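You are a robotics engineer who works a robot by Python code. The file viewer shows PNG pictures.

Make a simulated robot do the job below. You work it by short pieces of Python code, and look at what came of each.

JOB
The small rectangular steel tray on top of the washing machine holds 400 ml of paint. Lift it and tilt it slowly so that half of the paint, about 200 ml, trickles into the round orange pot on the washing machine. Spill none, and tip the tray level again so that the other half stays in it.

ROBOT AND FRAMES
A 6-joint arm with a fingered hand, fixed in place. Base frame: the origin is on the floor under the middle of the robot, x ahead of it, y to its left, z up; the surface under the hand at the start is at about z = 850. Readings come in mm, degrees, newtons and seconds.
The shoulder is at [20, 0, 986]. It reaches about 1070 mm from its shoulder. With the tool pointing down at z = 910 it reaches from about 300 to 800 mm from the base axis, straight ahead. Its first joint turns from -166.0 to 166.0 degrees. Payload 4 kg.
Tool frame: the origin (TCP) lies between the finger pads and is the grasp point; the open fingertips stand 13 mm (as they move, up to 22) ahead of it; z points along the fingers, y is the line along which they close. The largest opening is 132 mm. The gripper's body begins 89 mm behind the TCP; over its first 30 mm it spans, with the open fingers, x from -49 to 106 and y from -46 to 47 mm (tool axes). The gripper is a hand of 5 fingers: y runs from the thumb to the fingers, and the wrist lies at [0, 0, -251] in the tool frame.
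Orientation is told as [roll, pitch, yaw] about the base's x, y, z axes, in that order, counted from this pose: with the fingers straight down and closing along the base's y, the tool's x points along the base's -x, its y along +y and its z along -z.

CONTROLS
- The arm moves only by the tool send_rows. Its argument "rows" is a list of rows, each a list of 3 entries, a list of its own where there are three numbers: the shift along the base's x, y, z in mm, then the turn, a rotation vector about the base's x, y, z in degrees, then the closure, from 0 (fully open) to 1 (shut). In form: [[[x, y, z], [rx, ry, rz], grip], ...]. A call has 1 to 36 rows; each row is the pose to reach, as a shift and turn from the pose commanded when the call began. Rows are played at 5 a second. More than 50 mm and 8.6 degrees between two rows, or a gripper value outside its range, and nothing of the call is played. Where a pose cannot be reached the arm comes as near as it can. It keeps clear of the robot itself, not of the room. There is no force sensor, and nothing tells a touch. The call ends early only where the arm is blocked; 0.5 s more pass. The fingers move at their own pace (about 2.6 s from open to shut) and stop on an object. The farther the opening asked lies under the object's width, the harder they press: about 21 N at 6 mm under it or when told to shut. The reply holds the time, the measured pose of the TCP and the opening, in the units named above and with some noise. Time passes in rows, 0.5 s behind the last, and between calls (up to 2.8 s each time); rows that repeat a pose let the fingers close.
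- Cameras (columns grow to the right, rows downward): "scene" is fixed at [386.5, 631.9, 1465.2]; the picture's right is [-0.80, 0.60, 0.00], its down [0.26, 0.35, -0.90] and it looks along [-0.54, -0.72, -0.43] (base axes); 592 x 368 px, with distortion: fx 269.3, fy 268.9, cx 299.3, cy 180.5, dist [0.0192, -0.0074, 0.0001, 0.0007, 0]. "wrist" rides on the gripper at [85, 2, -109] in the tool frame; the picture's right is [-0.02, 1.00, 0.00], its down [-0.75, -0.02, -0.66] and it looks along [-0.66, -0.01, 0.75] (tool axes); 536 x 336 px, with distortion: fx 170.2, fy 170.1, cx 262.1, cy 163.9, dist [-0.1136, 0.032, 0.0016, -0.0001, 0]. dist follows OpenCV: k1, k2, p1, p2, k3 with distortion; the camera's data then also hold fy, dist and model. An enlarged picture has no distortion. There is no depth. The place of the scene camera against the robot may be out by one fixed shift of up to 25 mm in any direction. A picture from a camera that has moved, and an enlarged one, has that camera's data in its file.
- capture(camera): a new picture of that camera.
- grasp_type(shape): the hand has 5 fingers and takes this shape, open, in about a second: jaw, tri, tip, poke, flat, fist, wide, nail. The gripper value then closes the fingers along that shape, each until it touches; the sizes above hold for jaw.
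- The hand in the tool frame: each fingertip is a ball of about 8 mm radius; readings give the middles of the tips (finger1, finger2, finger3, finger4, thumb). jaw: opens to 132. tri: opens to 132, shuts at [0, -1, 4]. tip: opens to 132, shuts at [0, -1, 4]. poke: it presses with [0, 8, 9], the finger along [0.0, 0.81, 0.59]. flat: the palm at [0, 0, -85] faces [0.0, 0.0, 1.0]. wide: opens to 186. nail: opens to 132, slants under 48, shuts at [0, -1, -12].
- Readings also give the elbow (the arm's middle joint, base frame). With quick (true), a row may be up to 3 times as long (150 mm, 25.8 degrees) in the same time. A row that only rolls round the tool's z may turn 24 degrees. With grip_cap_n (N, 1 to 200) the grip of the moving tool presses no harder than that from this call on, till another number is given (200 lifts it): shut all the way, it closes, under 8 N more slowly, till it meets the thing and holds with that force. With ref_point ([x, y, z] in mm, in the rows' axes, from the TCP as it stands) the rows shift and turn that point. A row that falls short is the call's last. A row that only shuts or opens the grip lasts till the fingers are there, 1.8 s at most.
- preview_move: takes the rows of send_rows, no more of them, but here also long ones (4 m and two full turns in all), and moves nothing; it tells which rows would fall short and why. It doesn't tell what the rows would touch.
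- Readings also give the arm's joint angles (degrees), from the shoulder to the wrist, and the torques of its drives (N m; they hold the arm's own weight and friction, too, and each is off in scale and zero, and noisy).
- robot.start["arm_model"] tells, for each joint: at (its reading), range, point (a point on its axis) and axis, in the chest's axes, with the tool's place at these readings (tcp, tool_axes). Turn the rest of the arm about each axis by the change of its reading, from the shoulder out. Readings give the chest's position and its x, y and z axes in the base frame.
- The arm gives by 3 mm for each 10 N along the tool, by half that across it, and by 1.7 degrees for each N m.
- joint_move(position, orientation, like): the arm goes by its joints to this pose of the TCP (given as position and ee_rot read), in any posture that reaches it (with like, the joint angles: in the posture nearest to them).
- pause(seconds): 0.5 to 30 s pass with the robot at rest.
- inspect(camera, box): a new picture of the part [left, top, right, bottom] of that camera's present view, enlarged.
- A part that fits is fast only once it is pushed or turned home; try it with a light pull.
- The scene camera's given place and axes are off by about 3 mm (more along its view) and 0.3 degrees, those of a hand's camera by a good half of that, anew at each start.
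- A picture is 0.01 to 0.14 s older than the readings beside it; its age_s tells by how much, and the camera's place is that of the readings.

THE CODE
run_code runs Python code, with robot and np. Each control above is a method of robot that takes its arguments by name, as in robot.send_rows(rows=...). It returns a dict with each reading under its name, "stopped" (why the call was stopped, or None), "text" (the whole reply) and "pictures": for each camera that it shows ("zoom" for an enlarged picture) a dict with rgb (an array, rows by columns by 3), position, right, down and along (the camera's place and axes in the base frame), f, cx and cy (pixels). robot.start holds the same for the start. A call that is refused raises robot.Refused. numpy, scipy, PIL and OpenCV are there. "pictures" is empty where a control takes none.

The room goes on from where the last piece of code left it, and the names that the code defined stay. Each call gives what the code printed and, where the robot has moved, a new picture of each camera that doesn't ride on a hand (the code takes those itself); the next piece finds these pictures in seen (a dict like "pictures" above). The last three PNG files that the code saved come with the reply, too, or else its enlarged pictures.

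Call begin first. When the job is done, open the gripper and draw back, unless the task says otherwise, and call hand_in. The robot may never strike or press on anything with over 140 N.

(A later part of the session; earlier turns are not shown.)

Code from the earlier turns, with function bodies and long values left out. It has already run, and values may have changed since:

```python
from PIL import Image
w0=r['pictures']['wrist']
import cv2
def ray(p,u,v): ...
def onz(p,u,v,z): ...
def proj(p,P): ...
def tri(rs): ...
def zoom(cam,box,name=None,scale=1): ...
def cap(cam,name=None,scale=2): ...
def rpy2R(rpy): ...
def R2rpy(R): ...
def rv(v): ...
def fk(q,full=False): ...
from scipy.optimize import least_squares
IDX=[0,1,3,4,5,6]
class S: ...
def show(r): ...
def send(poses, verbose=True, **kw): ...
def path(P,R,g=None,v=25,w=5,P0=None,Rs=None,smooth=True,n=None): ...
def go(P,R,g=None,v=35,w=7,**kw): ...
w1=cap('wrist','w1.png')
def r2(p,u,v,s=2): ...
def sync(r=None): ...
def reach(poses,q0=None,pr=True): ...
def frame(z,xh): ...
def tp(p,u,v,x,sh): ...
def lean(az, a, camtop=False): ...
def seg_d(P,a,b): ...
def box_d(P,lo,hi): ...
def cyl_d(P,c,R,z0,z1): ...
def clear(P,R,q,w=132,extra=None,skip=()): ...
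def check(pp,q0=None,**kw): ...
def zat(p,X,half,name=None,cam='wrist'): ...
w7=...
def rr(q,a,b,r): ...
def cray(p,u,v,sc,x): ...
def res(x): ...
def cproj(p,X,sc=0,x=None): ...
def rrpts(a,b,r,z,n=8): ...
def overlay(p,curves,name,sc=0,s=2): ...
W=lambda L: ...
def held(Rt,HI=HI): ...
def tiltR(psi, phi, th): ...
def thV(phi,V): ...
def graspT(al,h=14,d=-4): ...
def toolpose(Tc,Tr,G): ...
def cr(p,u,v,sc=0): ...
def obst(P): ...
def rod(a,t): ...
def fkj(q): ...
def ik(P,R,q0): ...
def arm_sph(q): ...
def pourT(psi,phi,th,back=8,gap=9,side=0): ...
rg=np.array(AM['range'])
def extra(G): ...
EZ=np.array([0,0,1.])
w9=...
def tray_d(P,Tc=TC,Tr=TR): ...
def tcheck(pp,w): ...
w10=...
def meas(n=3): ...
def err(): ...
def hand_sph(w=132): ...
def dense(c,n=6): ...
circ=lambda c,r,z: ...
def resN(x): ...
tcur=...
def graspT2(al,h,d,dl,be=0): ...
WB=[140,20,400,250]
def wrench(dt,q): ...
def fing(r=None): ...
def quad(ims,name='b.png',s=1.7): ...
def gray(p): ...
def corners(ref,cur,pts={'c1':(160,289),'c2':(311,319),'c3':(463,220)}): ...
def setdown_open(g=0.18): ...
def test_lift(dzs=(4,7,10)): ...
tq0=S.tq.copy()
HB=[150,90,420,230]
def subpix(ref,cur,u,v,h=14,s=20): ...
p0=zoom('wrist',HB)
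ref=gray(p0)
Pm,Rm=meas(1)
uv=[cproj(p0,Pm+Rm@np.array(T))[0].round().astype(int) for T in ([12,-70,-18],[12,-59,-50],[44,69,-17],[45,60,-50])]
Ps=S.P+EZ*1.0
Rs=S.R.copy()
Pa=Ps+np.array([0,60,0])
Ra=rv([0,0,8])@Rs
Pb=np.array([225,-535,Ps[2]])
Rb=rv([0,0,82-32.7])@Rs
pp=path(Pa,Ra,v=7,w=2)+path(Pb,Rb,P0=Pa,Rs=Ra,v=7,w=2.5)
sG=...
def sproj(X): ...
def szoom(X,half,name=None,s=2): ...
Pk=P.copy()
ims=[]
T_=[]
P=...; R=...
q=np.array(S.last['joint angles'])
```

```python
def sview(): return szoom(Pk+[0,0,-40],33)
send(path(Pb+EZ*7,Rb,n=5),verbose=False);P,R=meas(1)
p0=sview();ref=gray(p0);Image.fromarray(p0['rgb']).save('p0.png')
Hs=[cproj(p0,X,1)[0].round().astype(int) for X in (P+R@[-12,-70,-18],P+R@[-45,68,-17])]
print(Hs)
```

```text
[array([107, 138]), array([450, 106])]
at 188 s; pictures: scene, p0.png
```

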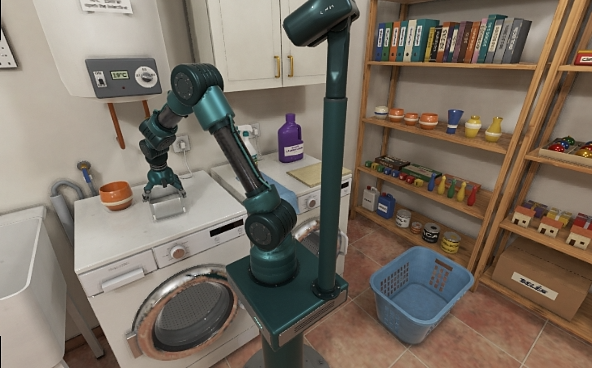

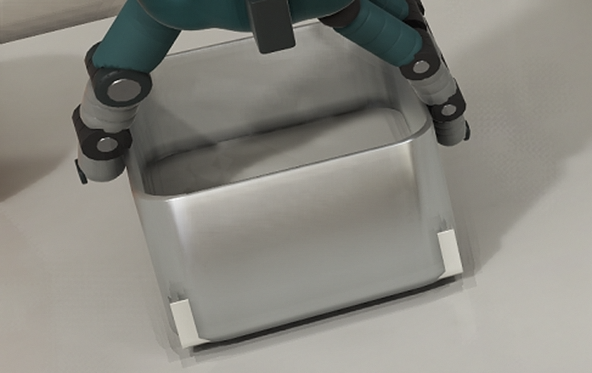

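```python
pts={'c1':(180,305),'c2':(446,236),'thumb':(107,145),'f4':(448,110),'far':(225,45)}
def track(ref,pts):
    cur=gray(sview());return {k:subpix(ref,cur,u,v,h=11,s=22) for k,(u,v) in pts.items()}
robot.pause(seconds=8);print('8s',track(ref,pts))
for capn in (18,16,14,12,10,8):
    send([(S.P,S.R,1.0)]*3,verbose=False,grip_cap_n=capn);robot.pause(seconds=1)
    t=track(ref,pts);print(capn,fing()[:2],t)
    if max(t['c1'][1]-t['thumb'][1],t['c2'][1]-t['f4'][1])>2.5: break
send(path(Pb+EZ*2,Rb,n=4),verbose=False,grip_cap_n=200);P,R=meas(2);print(P,S.tq)
Image.fromarray(sview()['rgb']).save('p0.png')
```

```text
8s {'c1': (-0.92, 0.26), 'c2': (-0.89, 0.32), 'thumb': (-0.85, 0.03), 'f4': (-0.87, 0.4), 'far': (-0.45, -0.09)}
18 (126.3, [67.8, 66.8, 65.4, 68.7, -73.9]) {'c1': (0.98, 3.05), 'c2': (0.23, 1.02), 'thumb': (-0.98, -0.03), 'f4': (-0.89, 0.82), 'far': (-17.3, 4.91)}
[ 222.75 -533.7   921.4 ] [ -0.12 -21.28  -1.74  -7.31   0.37   0.2   -0.25]
at 200 s; pictures: scene, p0.png
```

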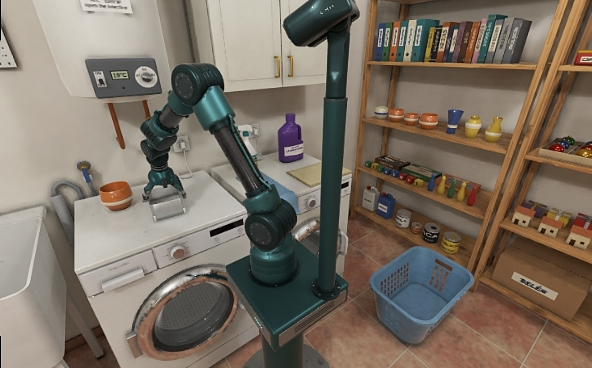

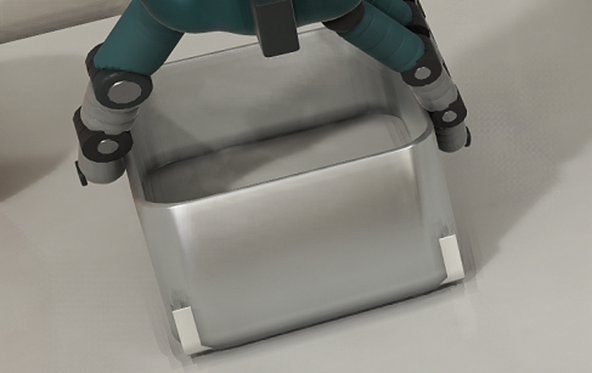

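```python
r=robot.grasp_type(shape='wide');S.g=0.;P,R=meas(1);S.P,S.R=P,R
send(path(Pb-EZ*1,Rb,n=2)+path(Pb+EZ*6,Rb,P0=Pb-EZ*1,Rs=Rb,n=4),verbose=False);P,R=meas(3)
print('W',wrench((T_[1]+T_[2])/2-S.tq,q)[1])
w17=zoom('wrist',WB,'w17.png',2)
zf1=zoom('scene',[70,205,260,330],'zf1.png',2)
print('edge',[ (lambda o,d:o+d*(849-o[2])/d[2])(*cr(*a)) for a in [(w1,209,65),(w1,760,49),(w1,480,45),(w7,91,470),(w9,921,187),(w10,982,229),(w0,589,279),(w0,610,50)]])
q0=np.array([10,40,0,120,60,-50,0.])
def Ugrasp(az,pitch):
    # tool z toward azimuth az, pitched down; fingers below
    z=np.array([np.cos(np.radians(az))*np.cos(np.radians(pitch)),np.sin(np.radians(az))*np.cos(np.radians(pitch)),-np.sin(np.radians(pitch))])
    y=-EZ-z*(-EZ@z);y/=np.linalg.norm(y);return np.array([np.cross(y,z),y,z]).T
for x in (300,360,420,470):
  for az in (-90,-80,-70):
    for pitch in (5,12):
        R=Ugrasp(az,pitch);P=np.array([x,-310,887.])
        sols=[ik(P,R,[10,30,0,125,60,-30,a]) for a in (-120,0,120)]
        qq,e=min(sols,key=lambda s:s[1]+abs(s[0][6])*1e-4)
        print(x,az,pitch,qq.round(),round(e,2))
```

```text
W [-0.64 -1.52 -6.55  0.41 -0.38  0.15]
edge [array([ -40.92, -329.05,  849.  ]), array([ 541.5 , -328.58,  849.  ]), array([ 251.55, -326.02,  849.  ]), array([ 543.23, -336.32,  849.  ]), array([ -42.76, -336.75,  849.  ]), array([ -42.37, -335.9 ,  849.  ]), array([ 544.04, -329.53,  849.  ]), array([ 262.19, -333.88,  849.  ])]
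300 -90 5 [ -5.  64.   0. 156.  83.   1. -50.] 0.0
300 -90 12 [ -4.  56.   0. 157.  78.  -3. -57.] 0.0
300 -80 5 [ -5.  74.   0. 168.  92.  -7. -29.] 0.0
300 -80 12 [ -4.  66.   0. 168.  88. -13. -37.] 0.0
300 -70 5 [ -1. 105.   0. 193. 109.   4.  27.] 0.01
300 -70 12 [  0.  98.   0. 194. 115.  -5. 381.] 22.75
360 -90 5 [ -4.  59.   0. 144.  84.   2. -66.] 0.0
360 -90 12 [ -3.  53.   0. 145.  78.  -1. -72.] 0.0
360 -80 5 [ -4.  64.   0. 154.  90.  -8. -53.] 0.0
360 -80 12 [ -3.  56.   0. 154.  83. -12. -61.] 0.0
360 -70 5 [ -2.  73.   0. 165. 103. -14. -31.] 0.0
360 -70 12 [ -1.  65.   0. 165.  97. -21. -41.] 0.0
420 -90 5 [ -3.  58.   0. 132.  84.   2. -79.] 0.0
420 -90 12 [ -3.  52.   0. 133.  78.   1. -84.] 0.0
420 -80 5 [ -3.  59.   0. 141.  88.  -8. -70.] 0.0
420 -80 12 [ -2.  53.   0. 142.  80. -10. -77.] 0.0
420 -70 5 [ -2.  64.   0. 150.  96. -18. -56.] 0.0
420 -70 12 [ -1.  56.   0. 150.  87. -22. -67.] 0.01
470 -90 5 [ -3.  58.   0. 122.  85.   3. -89.] 0.0
470 -90 12 [ -2.  53.   0. 123.  78.   3. -93.] 0.0
470 -80 5 [ -3.  58.   0. 131.  86.  -8. -81.] 0.0
470 -80 12 [ -2.  52.   0. 132.  78.  -9. -88.] 0.0
470 -70 5 [ -1.  60.   0. 139.  91. -19. -71.] 0.0
470 -70 12 [ -1.  53.   0. 140.  82. -21. -81.] 0.0
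at 205 s; pictures: scene, w17.png, zf1.png
```

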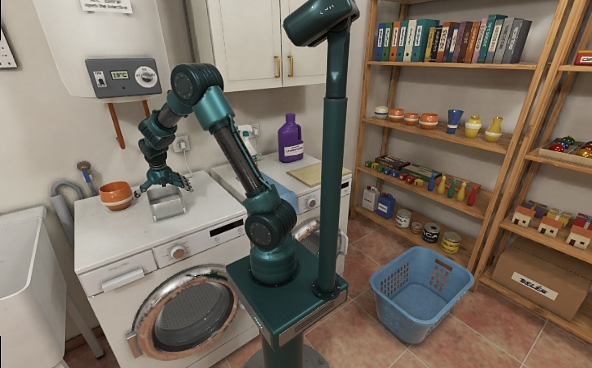

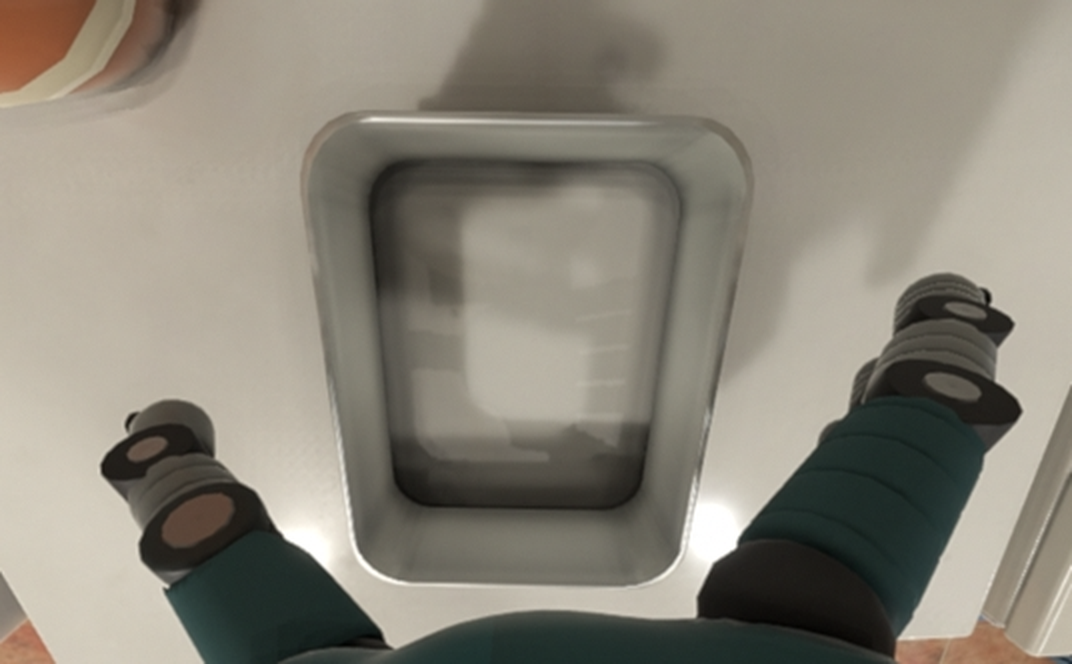

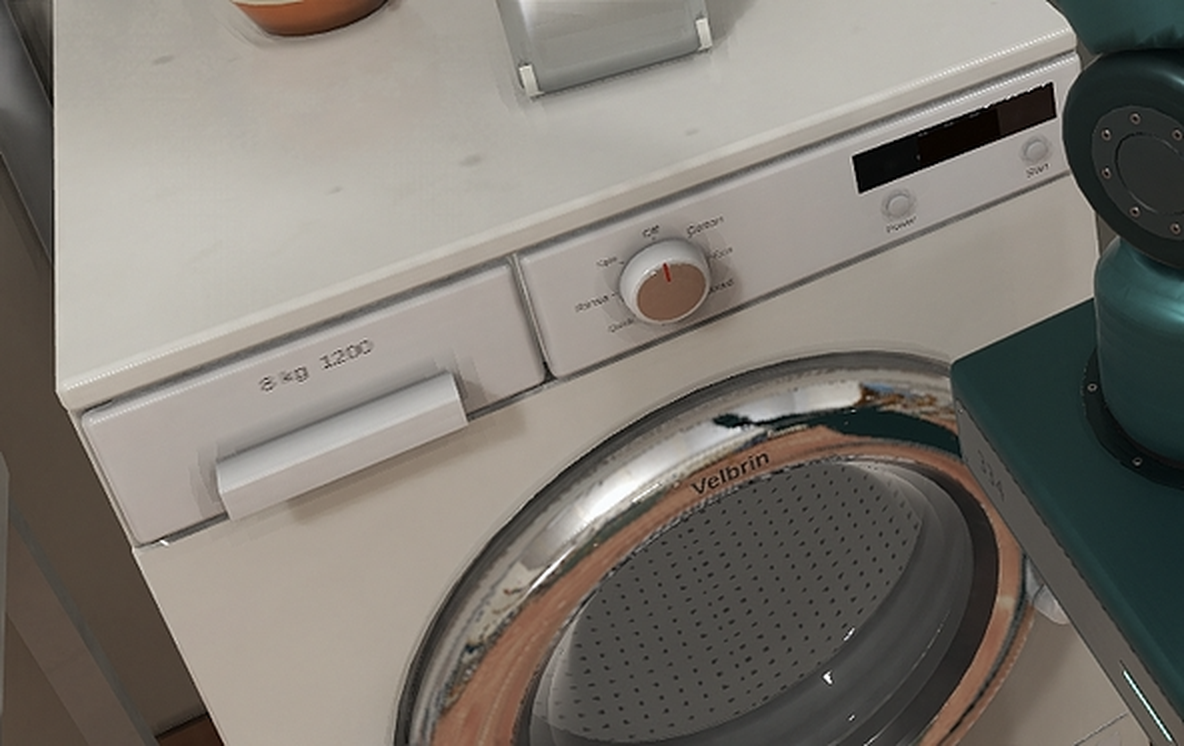

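```python
P1=np.array([224,-520,965.]);P2=np.array([300,-420,1010.]);R2=lean(87,0,True);R2=frame([0.0,0.1,-1],[-0.05,-1,0])
R2=lean(87,12,True)
pp=path(P1,Rb,v=15)+path(P2,R2,P0=P1,Rs=Rb,v=25)
if check(pp,w=186):
    send(pp);robot.grasp_type(shape='jaw');P,R=meas(2);hs=[]
    for w in (95,76,58):
        r=send([(S.P,S.R,1-w/132)]*4,verbose=False);print(fing())
        hs.append((szoom(P+R@[0,0,-45],32,f'h{w}.png'),r))
    Ph2,Rh2=P,R
```

```text
min margin 34.9 end [ 50.3   13.44   0.   110.11  11.92  46.94 123.3 ]
{'top': 71, 'knobs': 82, 'boiler': 85, 'panel': 90, 'pipeR': 101}
t 207.9 pos [301.3, -419.6, 1011.6] rot [0.1, 12.1, 87.0] w 185.4 stop None
  q [50.1, 13.5, 0.0, 109.7, 12.3, 47.2, 123.1] tq [0.89, -18.21, -2.24, -8.61, 0.36, 0.13, -0.11]
(93.8, [55.0, 54.8, 54.9, 55.0, -57.1], [6.2, 5.5, 5.3, 4.6, 3.2])
(76.0, [45.4, 45.9, 46.0, 46.1, -48.5], [5.5, 5.3, 5.0, 4.5, 2.9])
(57.7, [36.6, 36.8, 38.0, 36.6, -38.8], [5.1, 6.3, 5.3, 4.2, 3.3])
at 216 s; pictures: scene, h95.png, h76.png, h58.png
```

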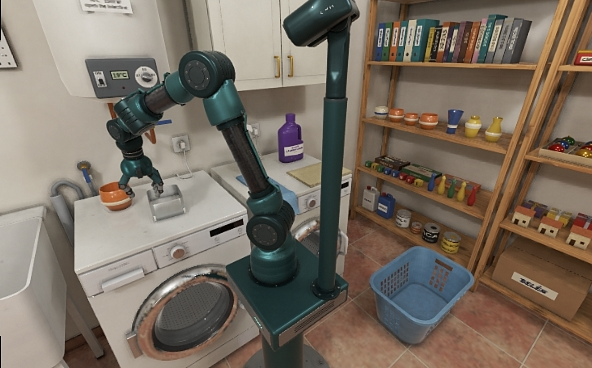

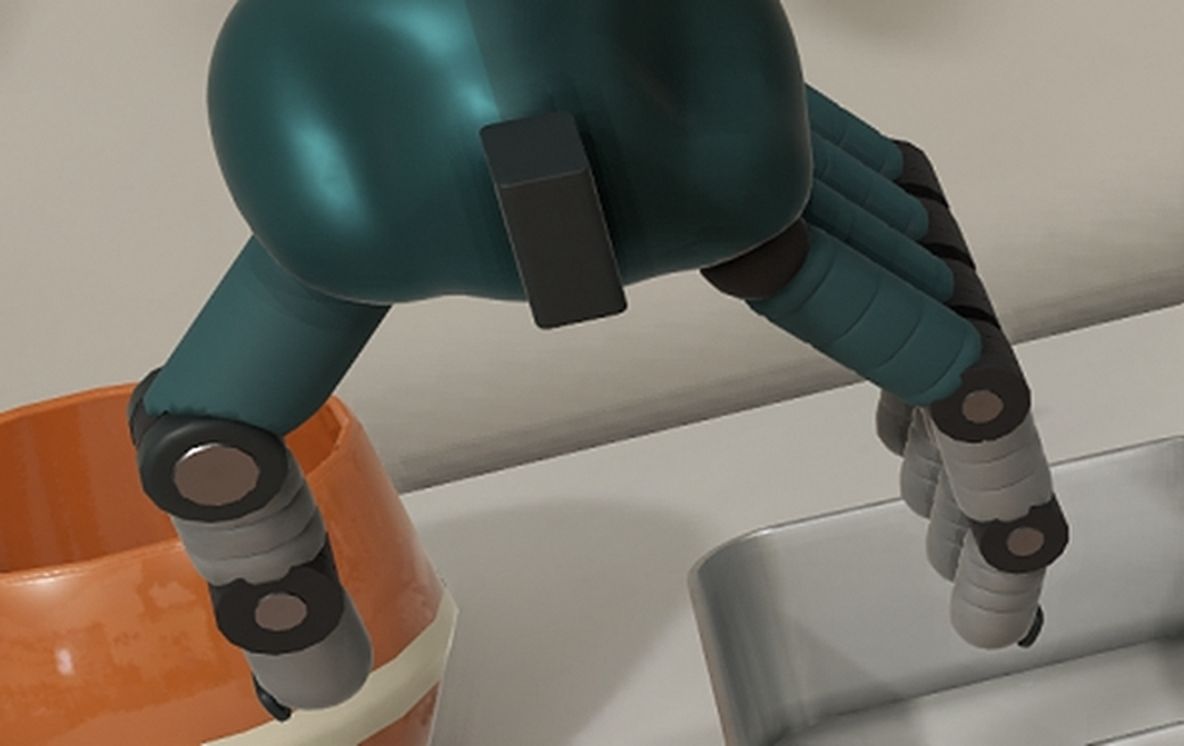

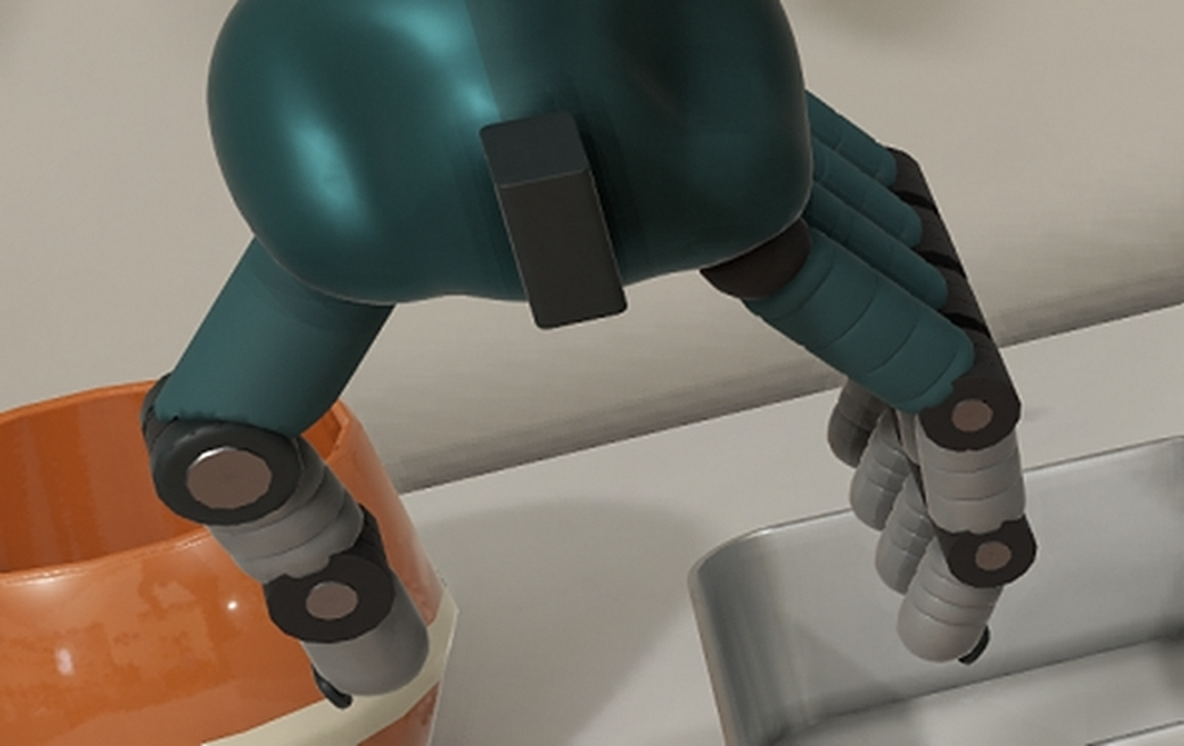

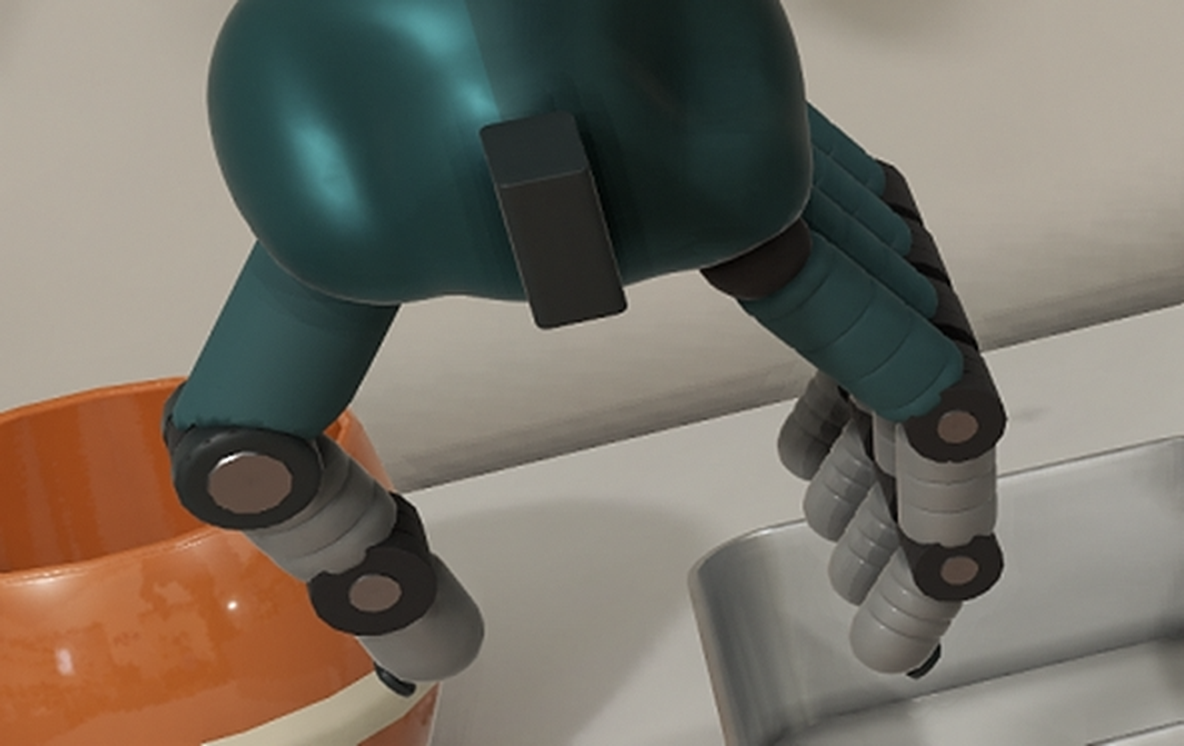

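```python
def tp2(p,u,v,x):
    o,d=cr(p,u,v,1);o=Rh2.T@(o-Ph2);d=Rh2.T@d
    return (o+d*(x-o[0])/d[0])[1:]
D=[[(982,405,-45),(1025,542,-44),(994,605,-35),(217,475,-13),(281,611,-12),(315,655,0)],
[(972,416,-45),(993,555,-44),(942,618,-35),(229,478,-13),(332,601,-12),(372,640,0)],
[(958,426,-45),(959,570,-44),(893,632,-35),(249,482,-13),(375,593,-12),(428,626,0)]]
SH=[]
for (p,r),L in zip(hs,D):
    a=np.array([tp2(p,*l) for l in L]);ft=np.array(r['fingertips'])
    off=((a[2]-ft[3,1:])+(a[5]-ft[4,1:]))/2
    print(r['grip_width'],off,(a-off).round(1).tolist());SH.append(a-off)
```

```text
93.8 [-0.01 -0.03] [[59.8, -49.9], [61.8, -15.4], [54.8, 4.4], [-61.6, -50.4], [-59.1, -17.0], [-56.9, 3.4]]
76.0 [0.21 0.01] [[57.5, -48.0], [55.7, -14.3], [45.2, 4.4], [-60.3, -49.3], [-51.2, -16.6], [-47.6, 3.0]]
57.7 [0.39 0.1 ] [[54.6, -46.6], [49.2, -12.8], [36.1, 4.7], [-57.7, -47.5], [-44.5, -16.2], [-38.3, 2.8]]
at 216 s; pictures: none, as the robot has not moved
```

```python
for w in (42,):
    r=send([(S.P,S.R,1-w/132)]*4,verbose=False);print(fing())
    hs.append((szoom(P+R@[0,0,-45],32,f'h{w}.png'),r))
def graspU(rho=17,fw=31,up=23):
    # tray +u end faces the hand; tool z toward -u, fingers below
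    return np.array([77-fw,0,-76+up],float),Ugrasp(180,rho)
GU=graspU();EX=extra(GU)
_hs3=hand_sph
def hand_sph(w=132):
    if w>100: return _hs3(w)
    L=[]
    for x in (35,12,-12,-35): L+=[(x,29,5,9),(x,44,-12,10),(x,48,-29,10),(x,52,-46,11),(x,41,-68,11)]
    L+=[(0,-31,3,10),(0,-39,-16,11),(0,-47,-31,11),(0,-55,-46,13),(0,-42,-68,13)]
    return np.vstack([L,_hs3(132)[25:]])
out=[]
for phi in (165,-165):
  t1,t2=thV(phi,400),thV(phi,200)
  for psi in range(-150,-29,10):
    best={};mm=1e9;q=np.array([50,20,0,90,0,30,-30.])
    for th in (0,t1-10,t1,t2+1.5):
        P,R=toolpose(*pourT(psi,phi,th),GU)
        q,e=ik(P,R,q)
        mm=min(mm,np.minimum(q-rg[:,0],rg[:,1]-q)[IDX].min() if e<.1 else -1)
        for k,v in clear(P,R,q,w=44,extra=EX,skip=('pot',)).items(): best[k]=min(best.get(k,1e9),v)
    print(phi,psi,int(mm),np.round(q),{k:int(v) for k,v in sorted(best.items(),key=lambda a:a[1])[:3]})
```

```text
(41.5, [29.1, 28.8, 29.5, 29.1, -29.6], [5.4, 5.1, 4.7, 4.3, 3.1])
165 -150 -1 [  37.   58.    0.   27.   70.   72. -145.] {'tap': 40, 'top': 78, 'pipeL': 96}
165 -140 -1 [  38.   49.    0.   46.   51.   64. -136.] {'tap': 59, 'top': 78, 'pipeL': 96}
165 -130 4 [  39.   50.    0.   40.   59.   62. -156.] {'top': 78, 'tap': 80, 'pipeL': 95}
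165 -120 14 [  42.   38.    0.   65.   34.   52. -142.] {'panel': 75, 'top': 78, 'boiler': 88}
165 -110 21 [  45.   31.    0.   76.   22.   46. -143.] {'panel': 46, 'knobs': 63, 'boiler': 70}
165 -100 23 [  49.   27.    0.   84.   12.   42. -147.] {'panel': 24, 'knobs': 38, 'boiler': 52}
165 -90 15 [  54.   24.    0.   89.    3.   39. -154.] {'panel': 17, 'knobs': 28, 'boiler': 32}
165 -80 5 [  59.   22.    0.   92.   -6.   38. -162.] {'panel': 11, 'boiler': 11, 'knobs': 24}
165 -70 -19 [  65.   22.    0.   92.  -16.   39. -170.] {'boiler': -9, 'panel': 3, 'knobs': 4}
165 -60 -51 [  71.   23.    0.   91.  -25.   42. -177.] {'boiler': -28, 'knobs': -19, 'panel': -1}
165 -50 -64 [  76.   26.    0.   86.  -35.   46. -183.] {'boiler': -35, 'panel': -27, 'knobs': -18}
165 -40 -67 [  80.   30.    0.   79.  -46.   51. -186.] {'boiler': -40, 'panel': -11, 'valve': 9}
165 -30 -65 [  84.   37.    0.   67.  -62.   58. -183.] {'boiler': -41, 'pipeR': -16, 'valve': -15}
-165 -150 -1 [  41.   49.    0.   46.   57.   86. -121.] {'top': 78, 'boiler': 83, 'panel': 96}
-165 -140 -1 [  43.   61.    0.   28.  170.   69. -246.] {'top': 78, 'pipeL': 94, 'panel': 116}
-165 -130 -1 [  34.   50.    0.   49.   89.   77. -163.] {'top': 78, 'pipeL': 91, 'boiler': 117}
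-165 -120 -24 [  36.   53.    0.   40.  103.   70. -191.] {'top': 78, 'pipeL': 86, 'boiler': 109}
-165 -110 -1 [  37.   55.    0.   33.  107.   64. -207.] {'top': 78, 'pipeL': 80, 'boiler': 97}
-165 -100 -17 [  39.   44.    0.   52.   80.   61. -189.] {'pipeL': 73, 'panel': 74, 'top': 78}
-165 -90 -2 [  42.   33.    0.   73.   54.   55. -174.] {'panel': 43, 'knobs': 55, 'pipeL': 66}
-165 -80 -2 [  46.   28.    0.   83.   41.   49. -175.] {'panel': 26, 'knobs': 32, 'boiler': 51}
-165 -70 -7 [  51.   24.    0.   89.   31.   44. -179.] {'panel': 20, 'knobs': 26, 'boiler': 33}
-165 -60 -14 [  56.   22.    0.   92.   21.   40. -186.] {'panel': 10, 'boiler': 12, 'knobs': 24}
-165 -50 -21 [  62.   21.    0.   92.   12.   39. -194.] {'boiler': -8, 'panel': 0, 'knobs': 15}
-165 -40 -44 [  68.   22.    0.   91.    2.   38. -202.] {'boiler': -29, 'knobs': -10, 'panel': -1}
-165 -30 -55 [  73.   25.    0.   87.   -7.   40. -209.] {'boiler': -36, 'knobs': -32, 'valve': -22}
at 218 s; pictures: scene, h42.png
```

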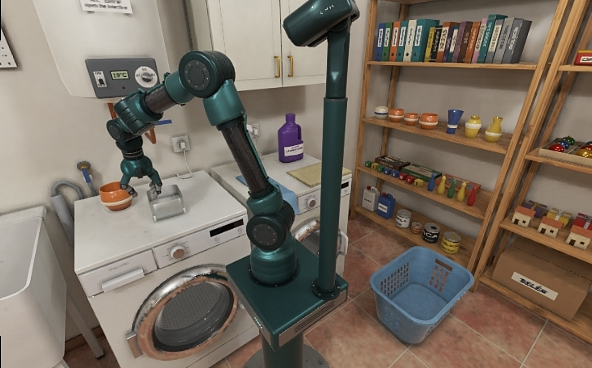

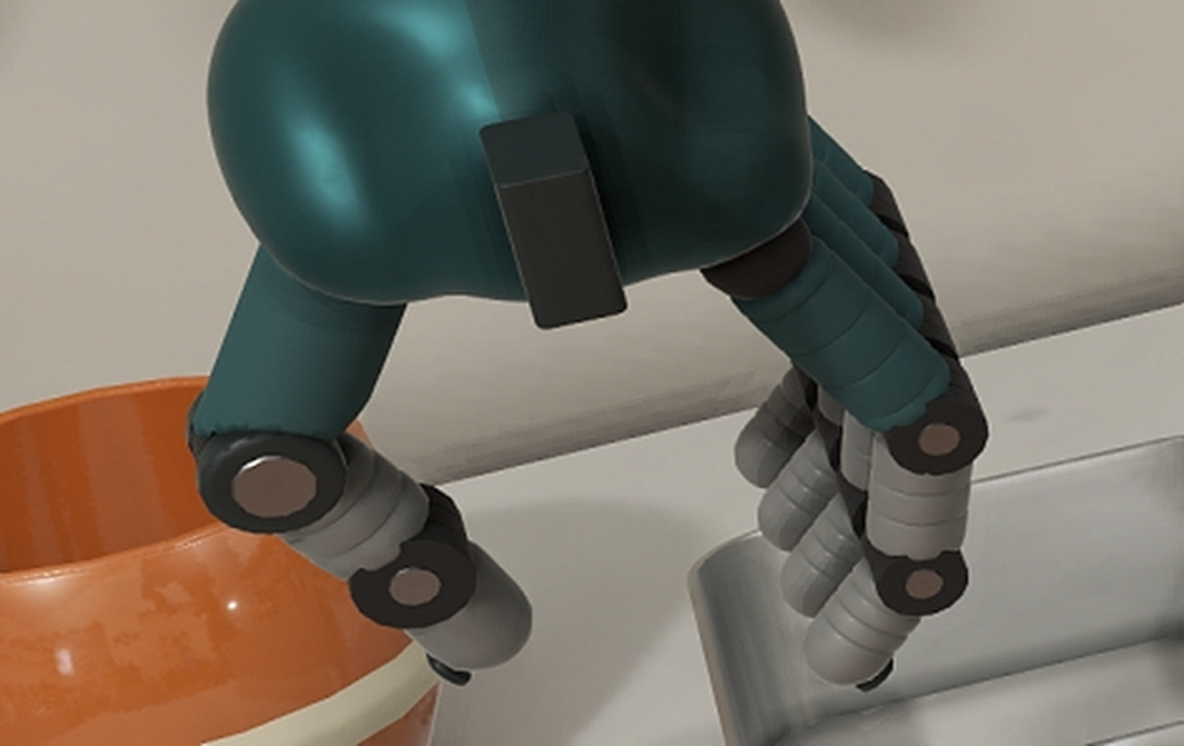

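```python
L=[(939,439,-45),(924,584,-44),(846,643,-35),(274,486,-13),(415,586,-12),(478,614,0)]
a=np.array([tp2(hs[3][0],*l) for l in L]);print(a.round(1).tolist())
WS=[41.5,57.7,76,93.8,116,132]
SHP=np.array([a,SH[2],SH[1],SH[0],[(60.3,-51),(67.3,-17),(66.3,6),(-61,-52),(-67.5,-17),(-66.7,3.2)],[(58.5,-49.5),(70.2,-17),(74.3,5),(-57.5,-49),(-71.5,-16.5),(-75.5,2.8)]])
from scipy.interpolate import interp1d
shp=interp1d(WS,SHP,axis=0,fill_value='extrapolate')
def fu(yz,rho):  # tool (y,z) -> (forward, up)
    c,s=np.cos(np.radians(rho)),np.sin(np.radians(rho));yz=np.atleast_2d(yz)
    return np.stack([yz[:,1]*c-yz[:,0]*s,-yz[:,0]*c-yz[:,1]*s],1)
def d2(p,a,b):
    t=np.clip((p-a)@(b-a)/((b-a)@(b-a)),0,1);return np.linalg.norm(p-a-t*(b-a))
for rho in (12,15,18,21):
  for w in (36,40,44,48):
    s=fu(shp(w),rho);B=fu([-30,-89],rho)[0]
    f=lambda p:[d2(p,s[3],s[4])-10.8,d2(p,B,s[3])-12.5]
    K=least_squares(f,s[3]+[0,-13]).x
    print(rho,w,'K',K.round(1),'height',round(K[1]-s[2,1]-8.3,1),'D',round(s[2,0]-K[0],1),'tip',s[2].round(1),'thumb tip',(s[5]-K).round(1))
for w in (132,116,94,76,58,48,42):
    s=fu(shp(w),16);print(w,'finger top',round(s[2,1]+8.3,1),'finger front',round(s[2,0]+8.3,1),'thumb under',(s[3:,1]-[12,10.8,9.7]).round(1),s[3:,0].round(1))
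```

```text
[[51.4, -44.6], [43.2, -11.5], [28.2, 4.6], [-53.9, -45.4], [-37.7, -15.6], [-29.5, 2.9]]
12 36 K [-34.2  47.4] height 65.0 D 33.4 tip [ -0.8 -25.9] thumb tip [ 42.6 -22. ]
12 40 K [-34.2  48.4] height 67.9 D 33.0 tip [ -1.2 -27.8] thumb tip [ 43.  -20.9]
12 44 K [-34.2  49.4] height 70.9 D 32.6 tip [ -1.6 -29.8] thumb tip [ 43.4 -19.8]
12 48 K [-34.2  50.4] height 73.8 D 32.2 tip [ -2.  -31.7] thumb tip [ 43.9 -18.7]
15 36 K [-31.7  49.1] height 66.6 D 29.5 tip [ -2.2 -25.8] thumb tip [ 41.3 -24.2]
15 40 K [-31.6  50.1] height 69.5 D 28.9 tip [ -2.7 -27.7] thumb tip [ 41.8 -23.1]
15 44 K [-31.6  51.1] height 72.5 D 28.4 tip [ -3.1 -29.6] thumb tip [ 42.3 -22.1]
15 48 K [-31.5  52.2] height 75.4 D 27.9 tip [ -3.6 -31.5] thumb tip [ 42.8 -21. ]
18 36 K [-29.   50.7] height 68.1 D 25.5 tip [ -3.5 -25.7] thumb tip [ 40.  -26.4]
18 40 K [-28.9  51.7] height 70.9 D 24.8 tip [ -4.1 -27.6] thumb tip [ 40.6 -25.3]
18 44 K [-28.8  52.7] height 73.8 D 24.2 tip [ -4.7 -29.4] thumb tip [ 41.1 -24.2]
18 48 K [-28.7  53.7] height 76.7 D 23.5 tip [ -5.3 -31.3] thumb tip [ 41.7 -23.2]
21 36 K [-26.3  52.1] height 69.3 D 21.5 tip [ -4.9 -25.5] thumb tip [ 38.6 -28.4]
21 40 K [-26.2  53.1] height 72.1 D 20.7 tip [ -5.5 -27.3] thumb tip [ 39.2 -27.4]
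21 44 K [-26.   54.1] height 75.0 D 19.8 tip [ -6.2 -29.1] thumb tip [ 39.8 -26.4]
21 48 K [-25.9  55.2] height 77.8 D 19.0 tip [ -6.9 -31. ] thumb tip [ 40.4 -25.3]
132 finger top -64.5 finger front -7.4 thumb under [56.8 62.5 62.1] [-31.3   3.8  23.5]
116 finger top -57.1 finger front -4.2 thumb under [61.  58.8 53.5] [-33.2   2.3  21.5]
94 finger top -45.7 finger front -2.5 thumb under [61.1 50.8 44.1] [-31.5  -0.   18.9]
76 finger top -36.3 finger front 0.1 thumb under [59.5 43.  35.2] [-30.7  -1.9  16. ]
58 finger top -27.9 finger front 2.8 thumb under [56.6 36.5 26.5] [-29.8  -3.3  13.3]
48 finger top -23.2 finger front 4.1 thumb under [54.  32.4 21.3] [-29.2  -4.1  11.9]
42 finger top -20.3 finger front 4.9 thumb under [52.4 29.9 18.1] [-28.8  -4.6  11. ]
at 218 s; pictures: none, as the robot has not moved
```

```python
def fit_flat(obsl,x0):
    def f(x):
        Rz=rv([0,0,x[2]]);out=[]
        for p,L,sc in obsl:
            for u,v in L:
                o,d=cr(p,u,v,sc);X=o+d*(924.4-o[2])/d[2];out.append(rr((Rz.T@(X-[x[0],x[1],0]))[:2],75.8,61,19)*np.sqrt(abs(d[2])))
        return out
    s=least_squares(f,x0);print('fit',s.x,np.sqrt(np.mean(s.fun**2)))
    return np.array([s.x[0],s.x[1],924.9]),rv([0,0,s.x[2]])
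TC,TR=fit_flat([(w17,[(350,114),(530,116),(700,118),(745,152),(750,190),(723,350),(689,530),(665,575),(620,584),(400,582),(366,565),(355,530),(327,350),(304,185),(316,141)],0)],[224,-534,83])
G=graspT2(20,10,0,5);Pg,Rg=toolpose(TC,TR,G)
robot.grasp_type(shape='wide');S.g=0.;P,R=meas(2);S.P,S.R=P,R
P1=Pg+EZ*45
pp=path(P1,Rg,v=25)+path(Pg,Rg,P0=P1,Rs=Rg,v=10)
print(tcheck(pp[:0]+pp,186) if False else min((tray_d(hand_sph(186)[:,:3]@R.T+P,TC,TR)-hand_sph(186)[:,3]).min() for P,R,g in pp))
if check(pp,w=186):
    send(pp);P,R=err();tq0=S.tq.copy();q=np.array(S.last['joint angles'])
    w18=zoom('wrist',WB);overlay(w18,tcur(TC,TR),'w18.png')
```

```text
fit [ 223.35 -536.16   85.6 ] 0.6117532876247418
19.15188006697797
min margin 33.8 end [ 64.23  23.97   0.   113.21   9.18  24.3  110.02]
{'top': 56, 'knobs': 73, 'panel': 79, 'boiler': 79, 'pipeR': 95}
t 223.3 pos [222.7, -536.9, 915.2] rot [-0.1, 20.1, 90.9] w 185.2 stop None
  q [64.5, 24.0, 0.0, 113.0, 8.9, 24.4, 109.7] tq [0.32, -22.0, -2.05, -7.73, 0.42, -0.11, -0.16]
err [-0.59 -0.84  0.47] [-0.1  -0.1   0.33] tq [  0.21 -21.97  -1.33  -7.47   0.59  -0.12  -0.16]
at 225 s; pictures: scene, w18.png
```

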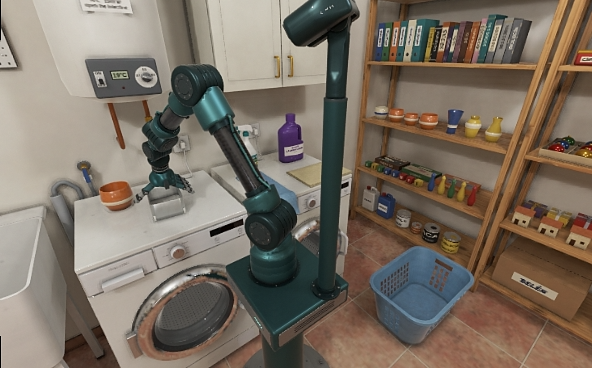

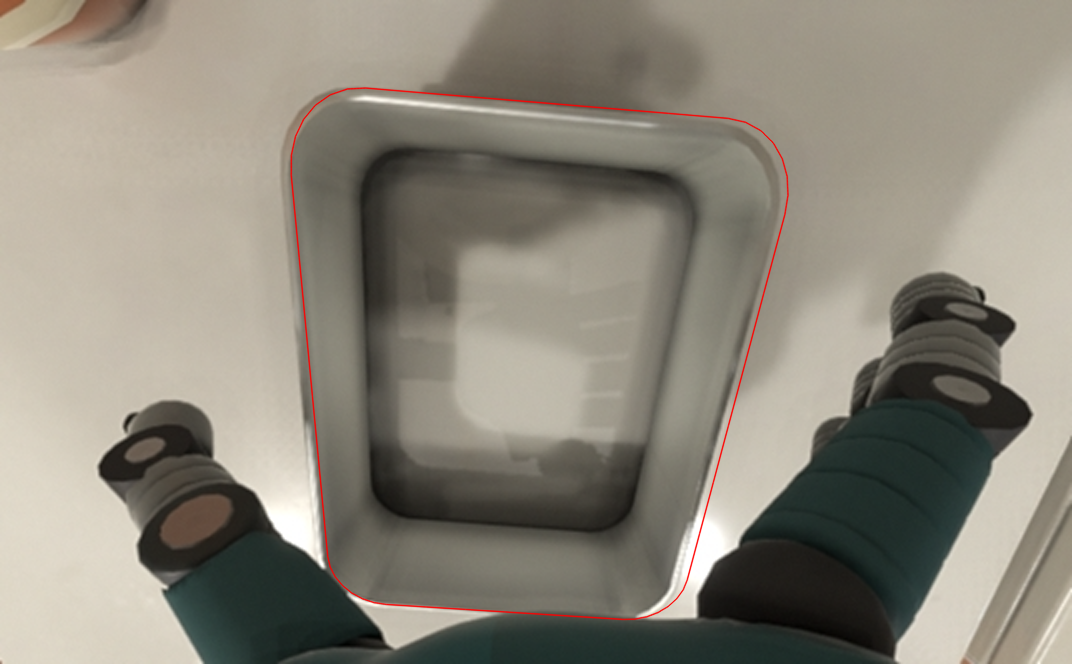

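```python
send([(Pg,Rg,g) for g in (0.1,0.2,0.25,0.3,1,1,1)],verbose=False);print(fing())
Tt=np.array([455,-422,924.9]);Trt=rv([0,0,90])
Pt,Rt=toolpose(Tt,Trt,G);Pt=Pt+EZ*2.5
pp=path(Pg+EZ*2.5,Rg,n=3)+path(Pt,Rt,P0=Pg+EZ*2.5,Rs=Rg,v=9)
print(len(pp))
if check(pp,w=128,extra=extra(G),skip=('top',)):
    # one smooth stretch per call
    send(path(Pg+EZ*2.5,Rg,n=3),verbose=False)
    send(path(Pt,Rt,n=36));P,R=err();print(fing())
    w19=cap('wrist');overlay(w19,tcur(Tt,Trt),'w19.png')
    z10=szoom(Tt+[0,40,-60],60);overlay(z10,tcur(Tt,Trt)+[(dense(np.array([[300,-330,849],[543,-330,849],[543,-500,849]])),(0,0,255))],'z10.png',1)
```

```text
(128.7, [73.3, 72.1, 71.2, 70.1, -76.2], [4.7, 6.2, 5.0, 4.3, 3.0])
49
min margin 33.8 end [ 35.45  29.1    0.   103.62  18.01  32.67 127.82]
{'pot': 56, 'boiler': 89, 'panel': 95, 'knobs': 99, 'pipeR': 102}
t 237.9 pos [453.9, -423.9, 917.7] rot [-0.7, 19.9, 94.7] w 128.3 stop None
  q [36.1, 28.8, 0.0, 103.8, 17.0, 32.4, 128.0] tq [-1.55, -22.51, -0.67, -7.2, 0.1, 0.31, -0.28]
err [-1.1 -1.9  0.3] [ 0.16 -0.65 -0.06] tq [ -1.32 -22.53  -1.27  -7.19   0.02   0.14  -0.23]
(128.3, [71.2, 69.0, 68.0, 66.3, -74.4], [6.3, 6.2, 6.7, 6.0, 2.8])
at 239 s; pictures: scene, w19.png, z10.png
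```

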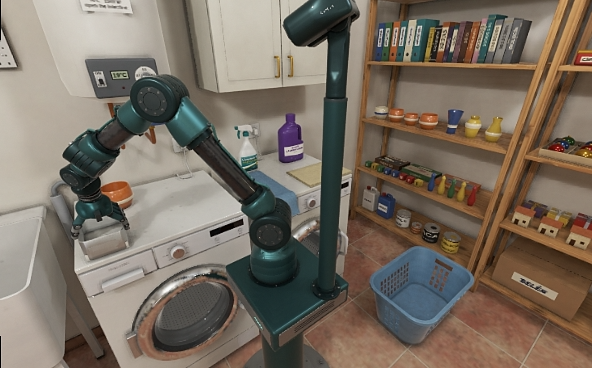

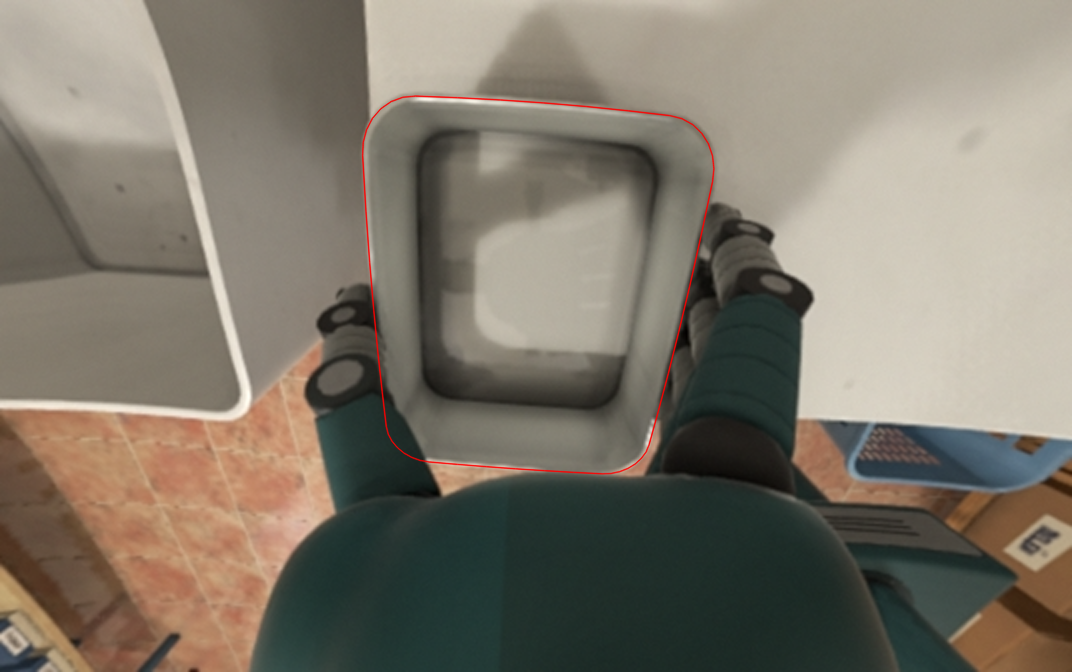

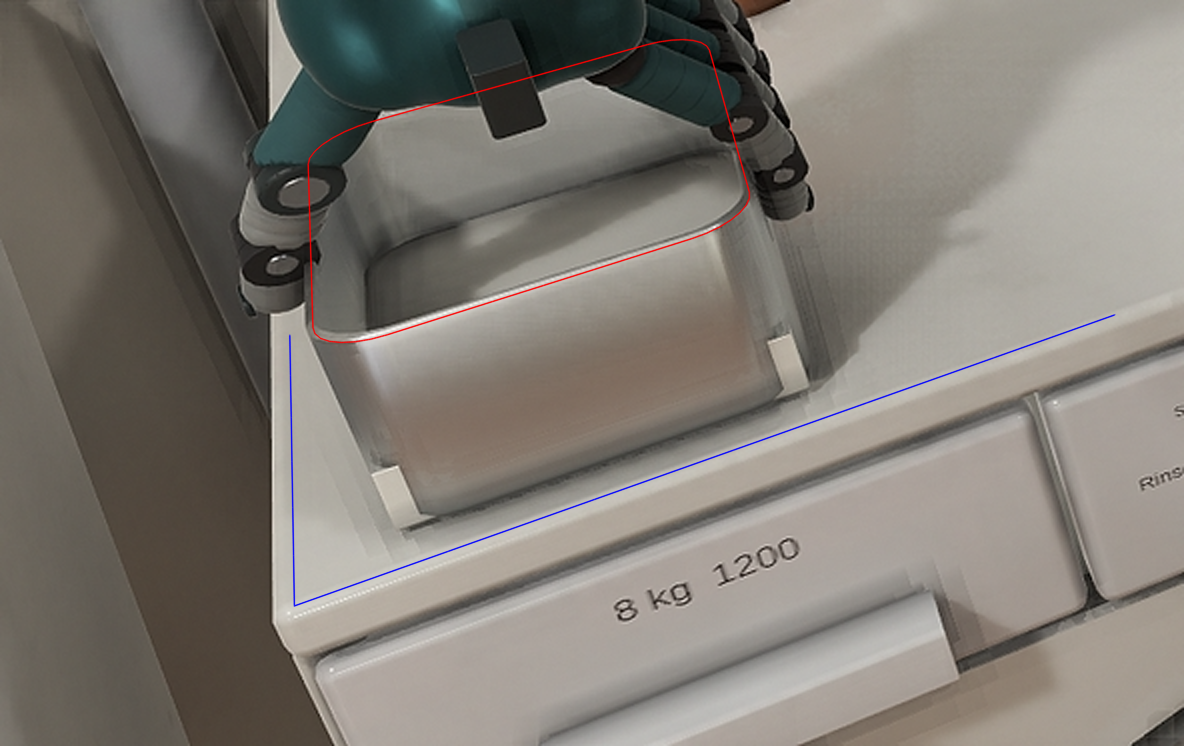

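```python
def onz2(p,u,v,z,sc=0):
    o,d=cr(p,u,v,sc);return o+d*(z-o[2])/d[2]
print([onz2(w19,u,v,z) for u,v in [(810,418),(930,427),(1060,437),(365,30)] for z in (849,843)])
print('w1 edge',[onz2(w1,u,v,845) for u,v in [(300,56),(420,47),(600,42),(700,44),(750,47)]], w1['position'])
print('handle',tri([cr(w1,592,17),cr(z10,936,632,1)]),tri([cr(w1,692,17),cr(zf1,222,480,1)]))
zE=zoom('wrist',[380,170,536,260],'zE.png',2)
```

```text
[array([ 235.6 , -333.37,  849.  ]), array([ 228.98, -329.34,  843.  ]), array([ 134.89, -331.65,  849.  ]), array([ 125.25, -327.57,  843.  ]), array([  52.32, -334.11,  849.  ]), array([  40.2 , -330.11,  843.  ]), array([ 547.1 , -545.73,  849.  ]), array([ 549.82, -548.07,  843.  ])]
w1 edge [array([  58.79, -325.48,  845.  ]), array([ 188.77, -325.06,  845.  ]), array([ 374.29, -325.15,  845.  ]), array([ 478.69, -325.42,  845.  ]), array([ 532.44, -327.03,  845.  ])] [ 300.5 -334.2 1280.2]
handle (array([ 379.63, -299.92,  765.84]), [np.float64(3.308224047472707), np.float64(3.3082240474728044)]) (array([ 494.67, -299.54,  772.19]), [np.float64(2.40994312214098), np.float64(2.4099431221408745)])
at 239 s; pictures: zE.png
```

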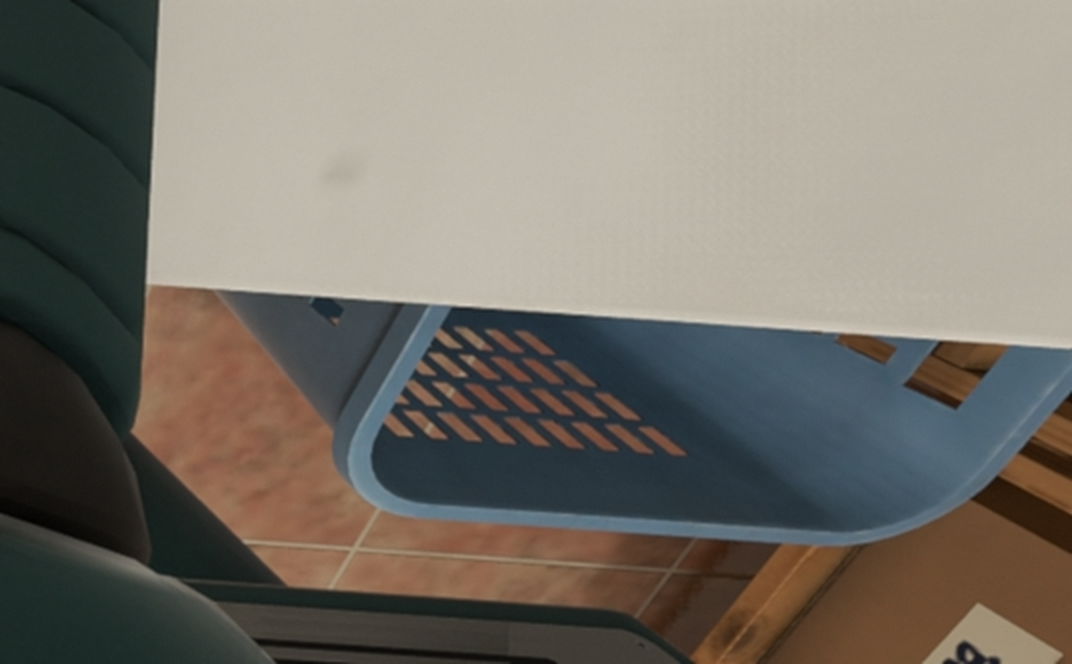

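```python
Tt=np.array([455,-364,924.9])
Pt2=Pt+[0,59.5,0]
send(path(Pt2,Rt,n=18));send(path(Pt2-EZ*1.5,Rt,n=3),verbose=False);P,R=err();print(fing())
w19=zoom('wrist',WB);overlay(w19,tcur(Tt,Trt),'w19.png')
z10=szoom(Tt+[0,0,-60],60);overlay(z10,tcur(Tt,Trt)+[(dense(np.array([[300,-330,849],[543,-330,849],[543,-500,849]])),(0,0,255))],'z10.png',1)
```

```text
t 243.5 pos [454.0, -364.0, 917.9] rot [-0.6, 19.7, 94.6] w 128.3 stop None
  q [30.4, 25.5, 0.0, 110.0, 18.3, 30.9, 133.5] tq [-1.24, -21.44, -1.57, -6.45, 0.42, 0.2, -0.32]
err [-0.9 -1.7  1.8] [ 0.26 -0.73 -0.13] tq [ -0.86 -19.58  -1.44  -5.15   0.23   0.48  -0.34]
(128.4, [71.2, 69.0, 68.0, 66.3, -74.4], [6.3, 6.2, 6.7, 6.0, 2.8])
at 246 s; pictures: scene, w19.png, z10.png
```

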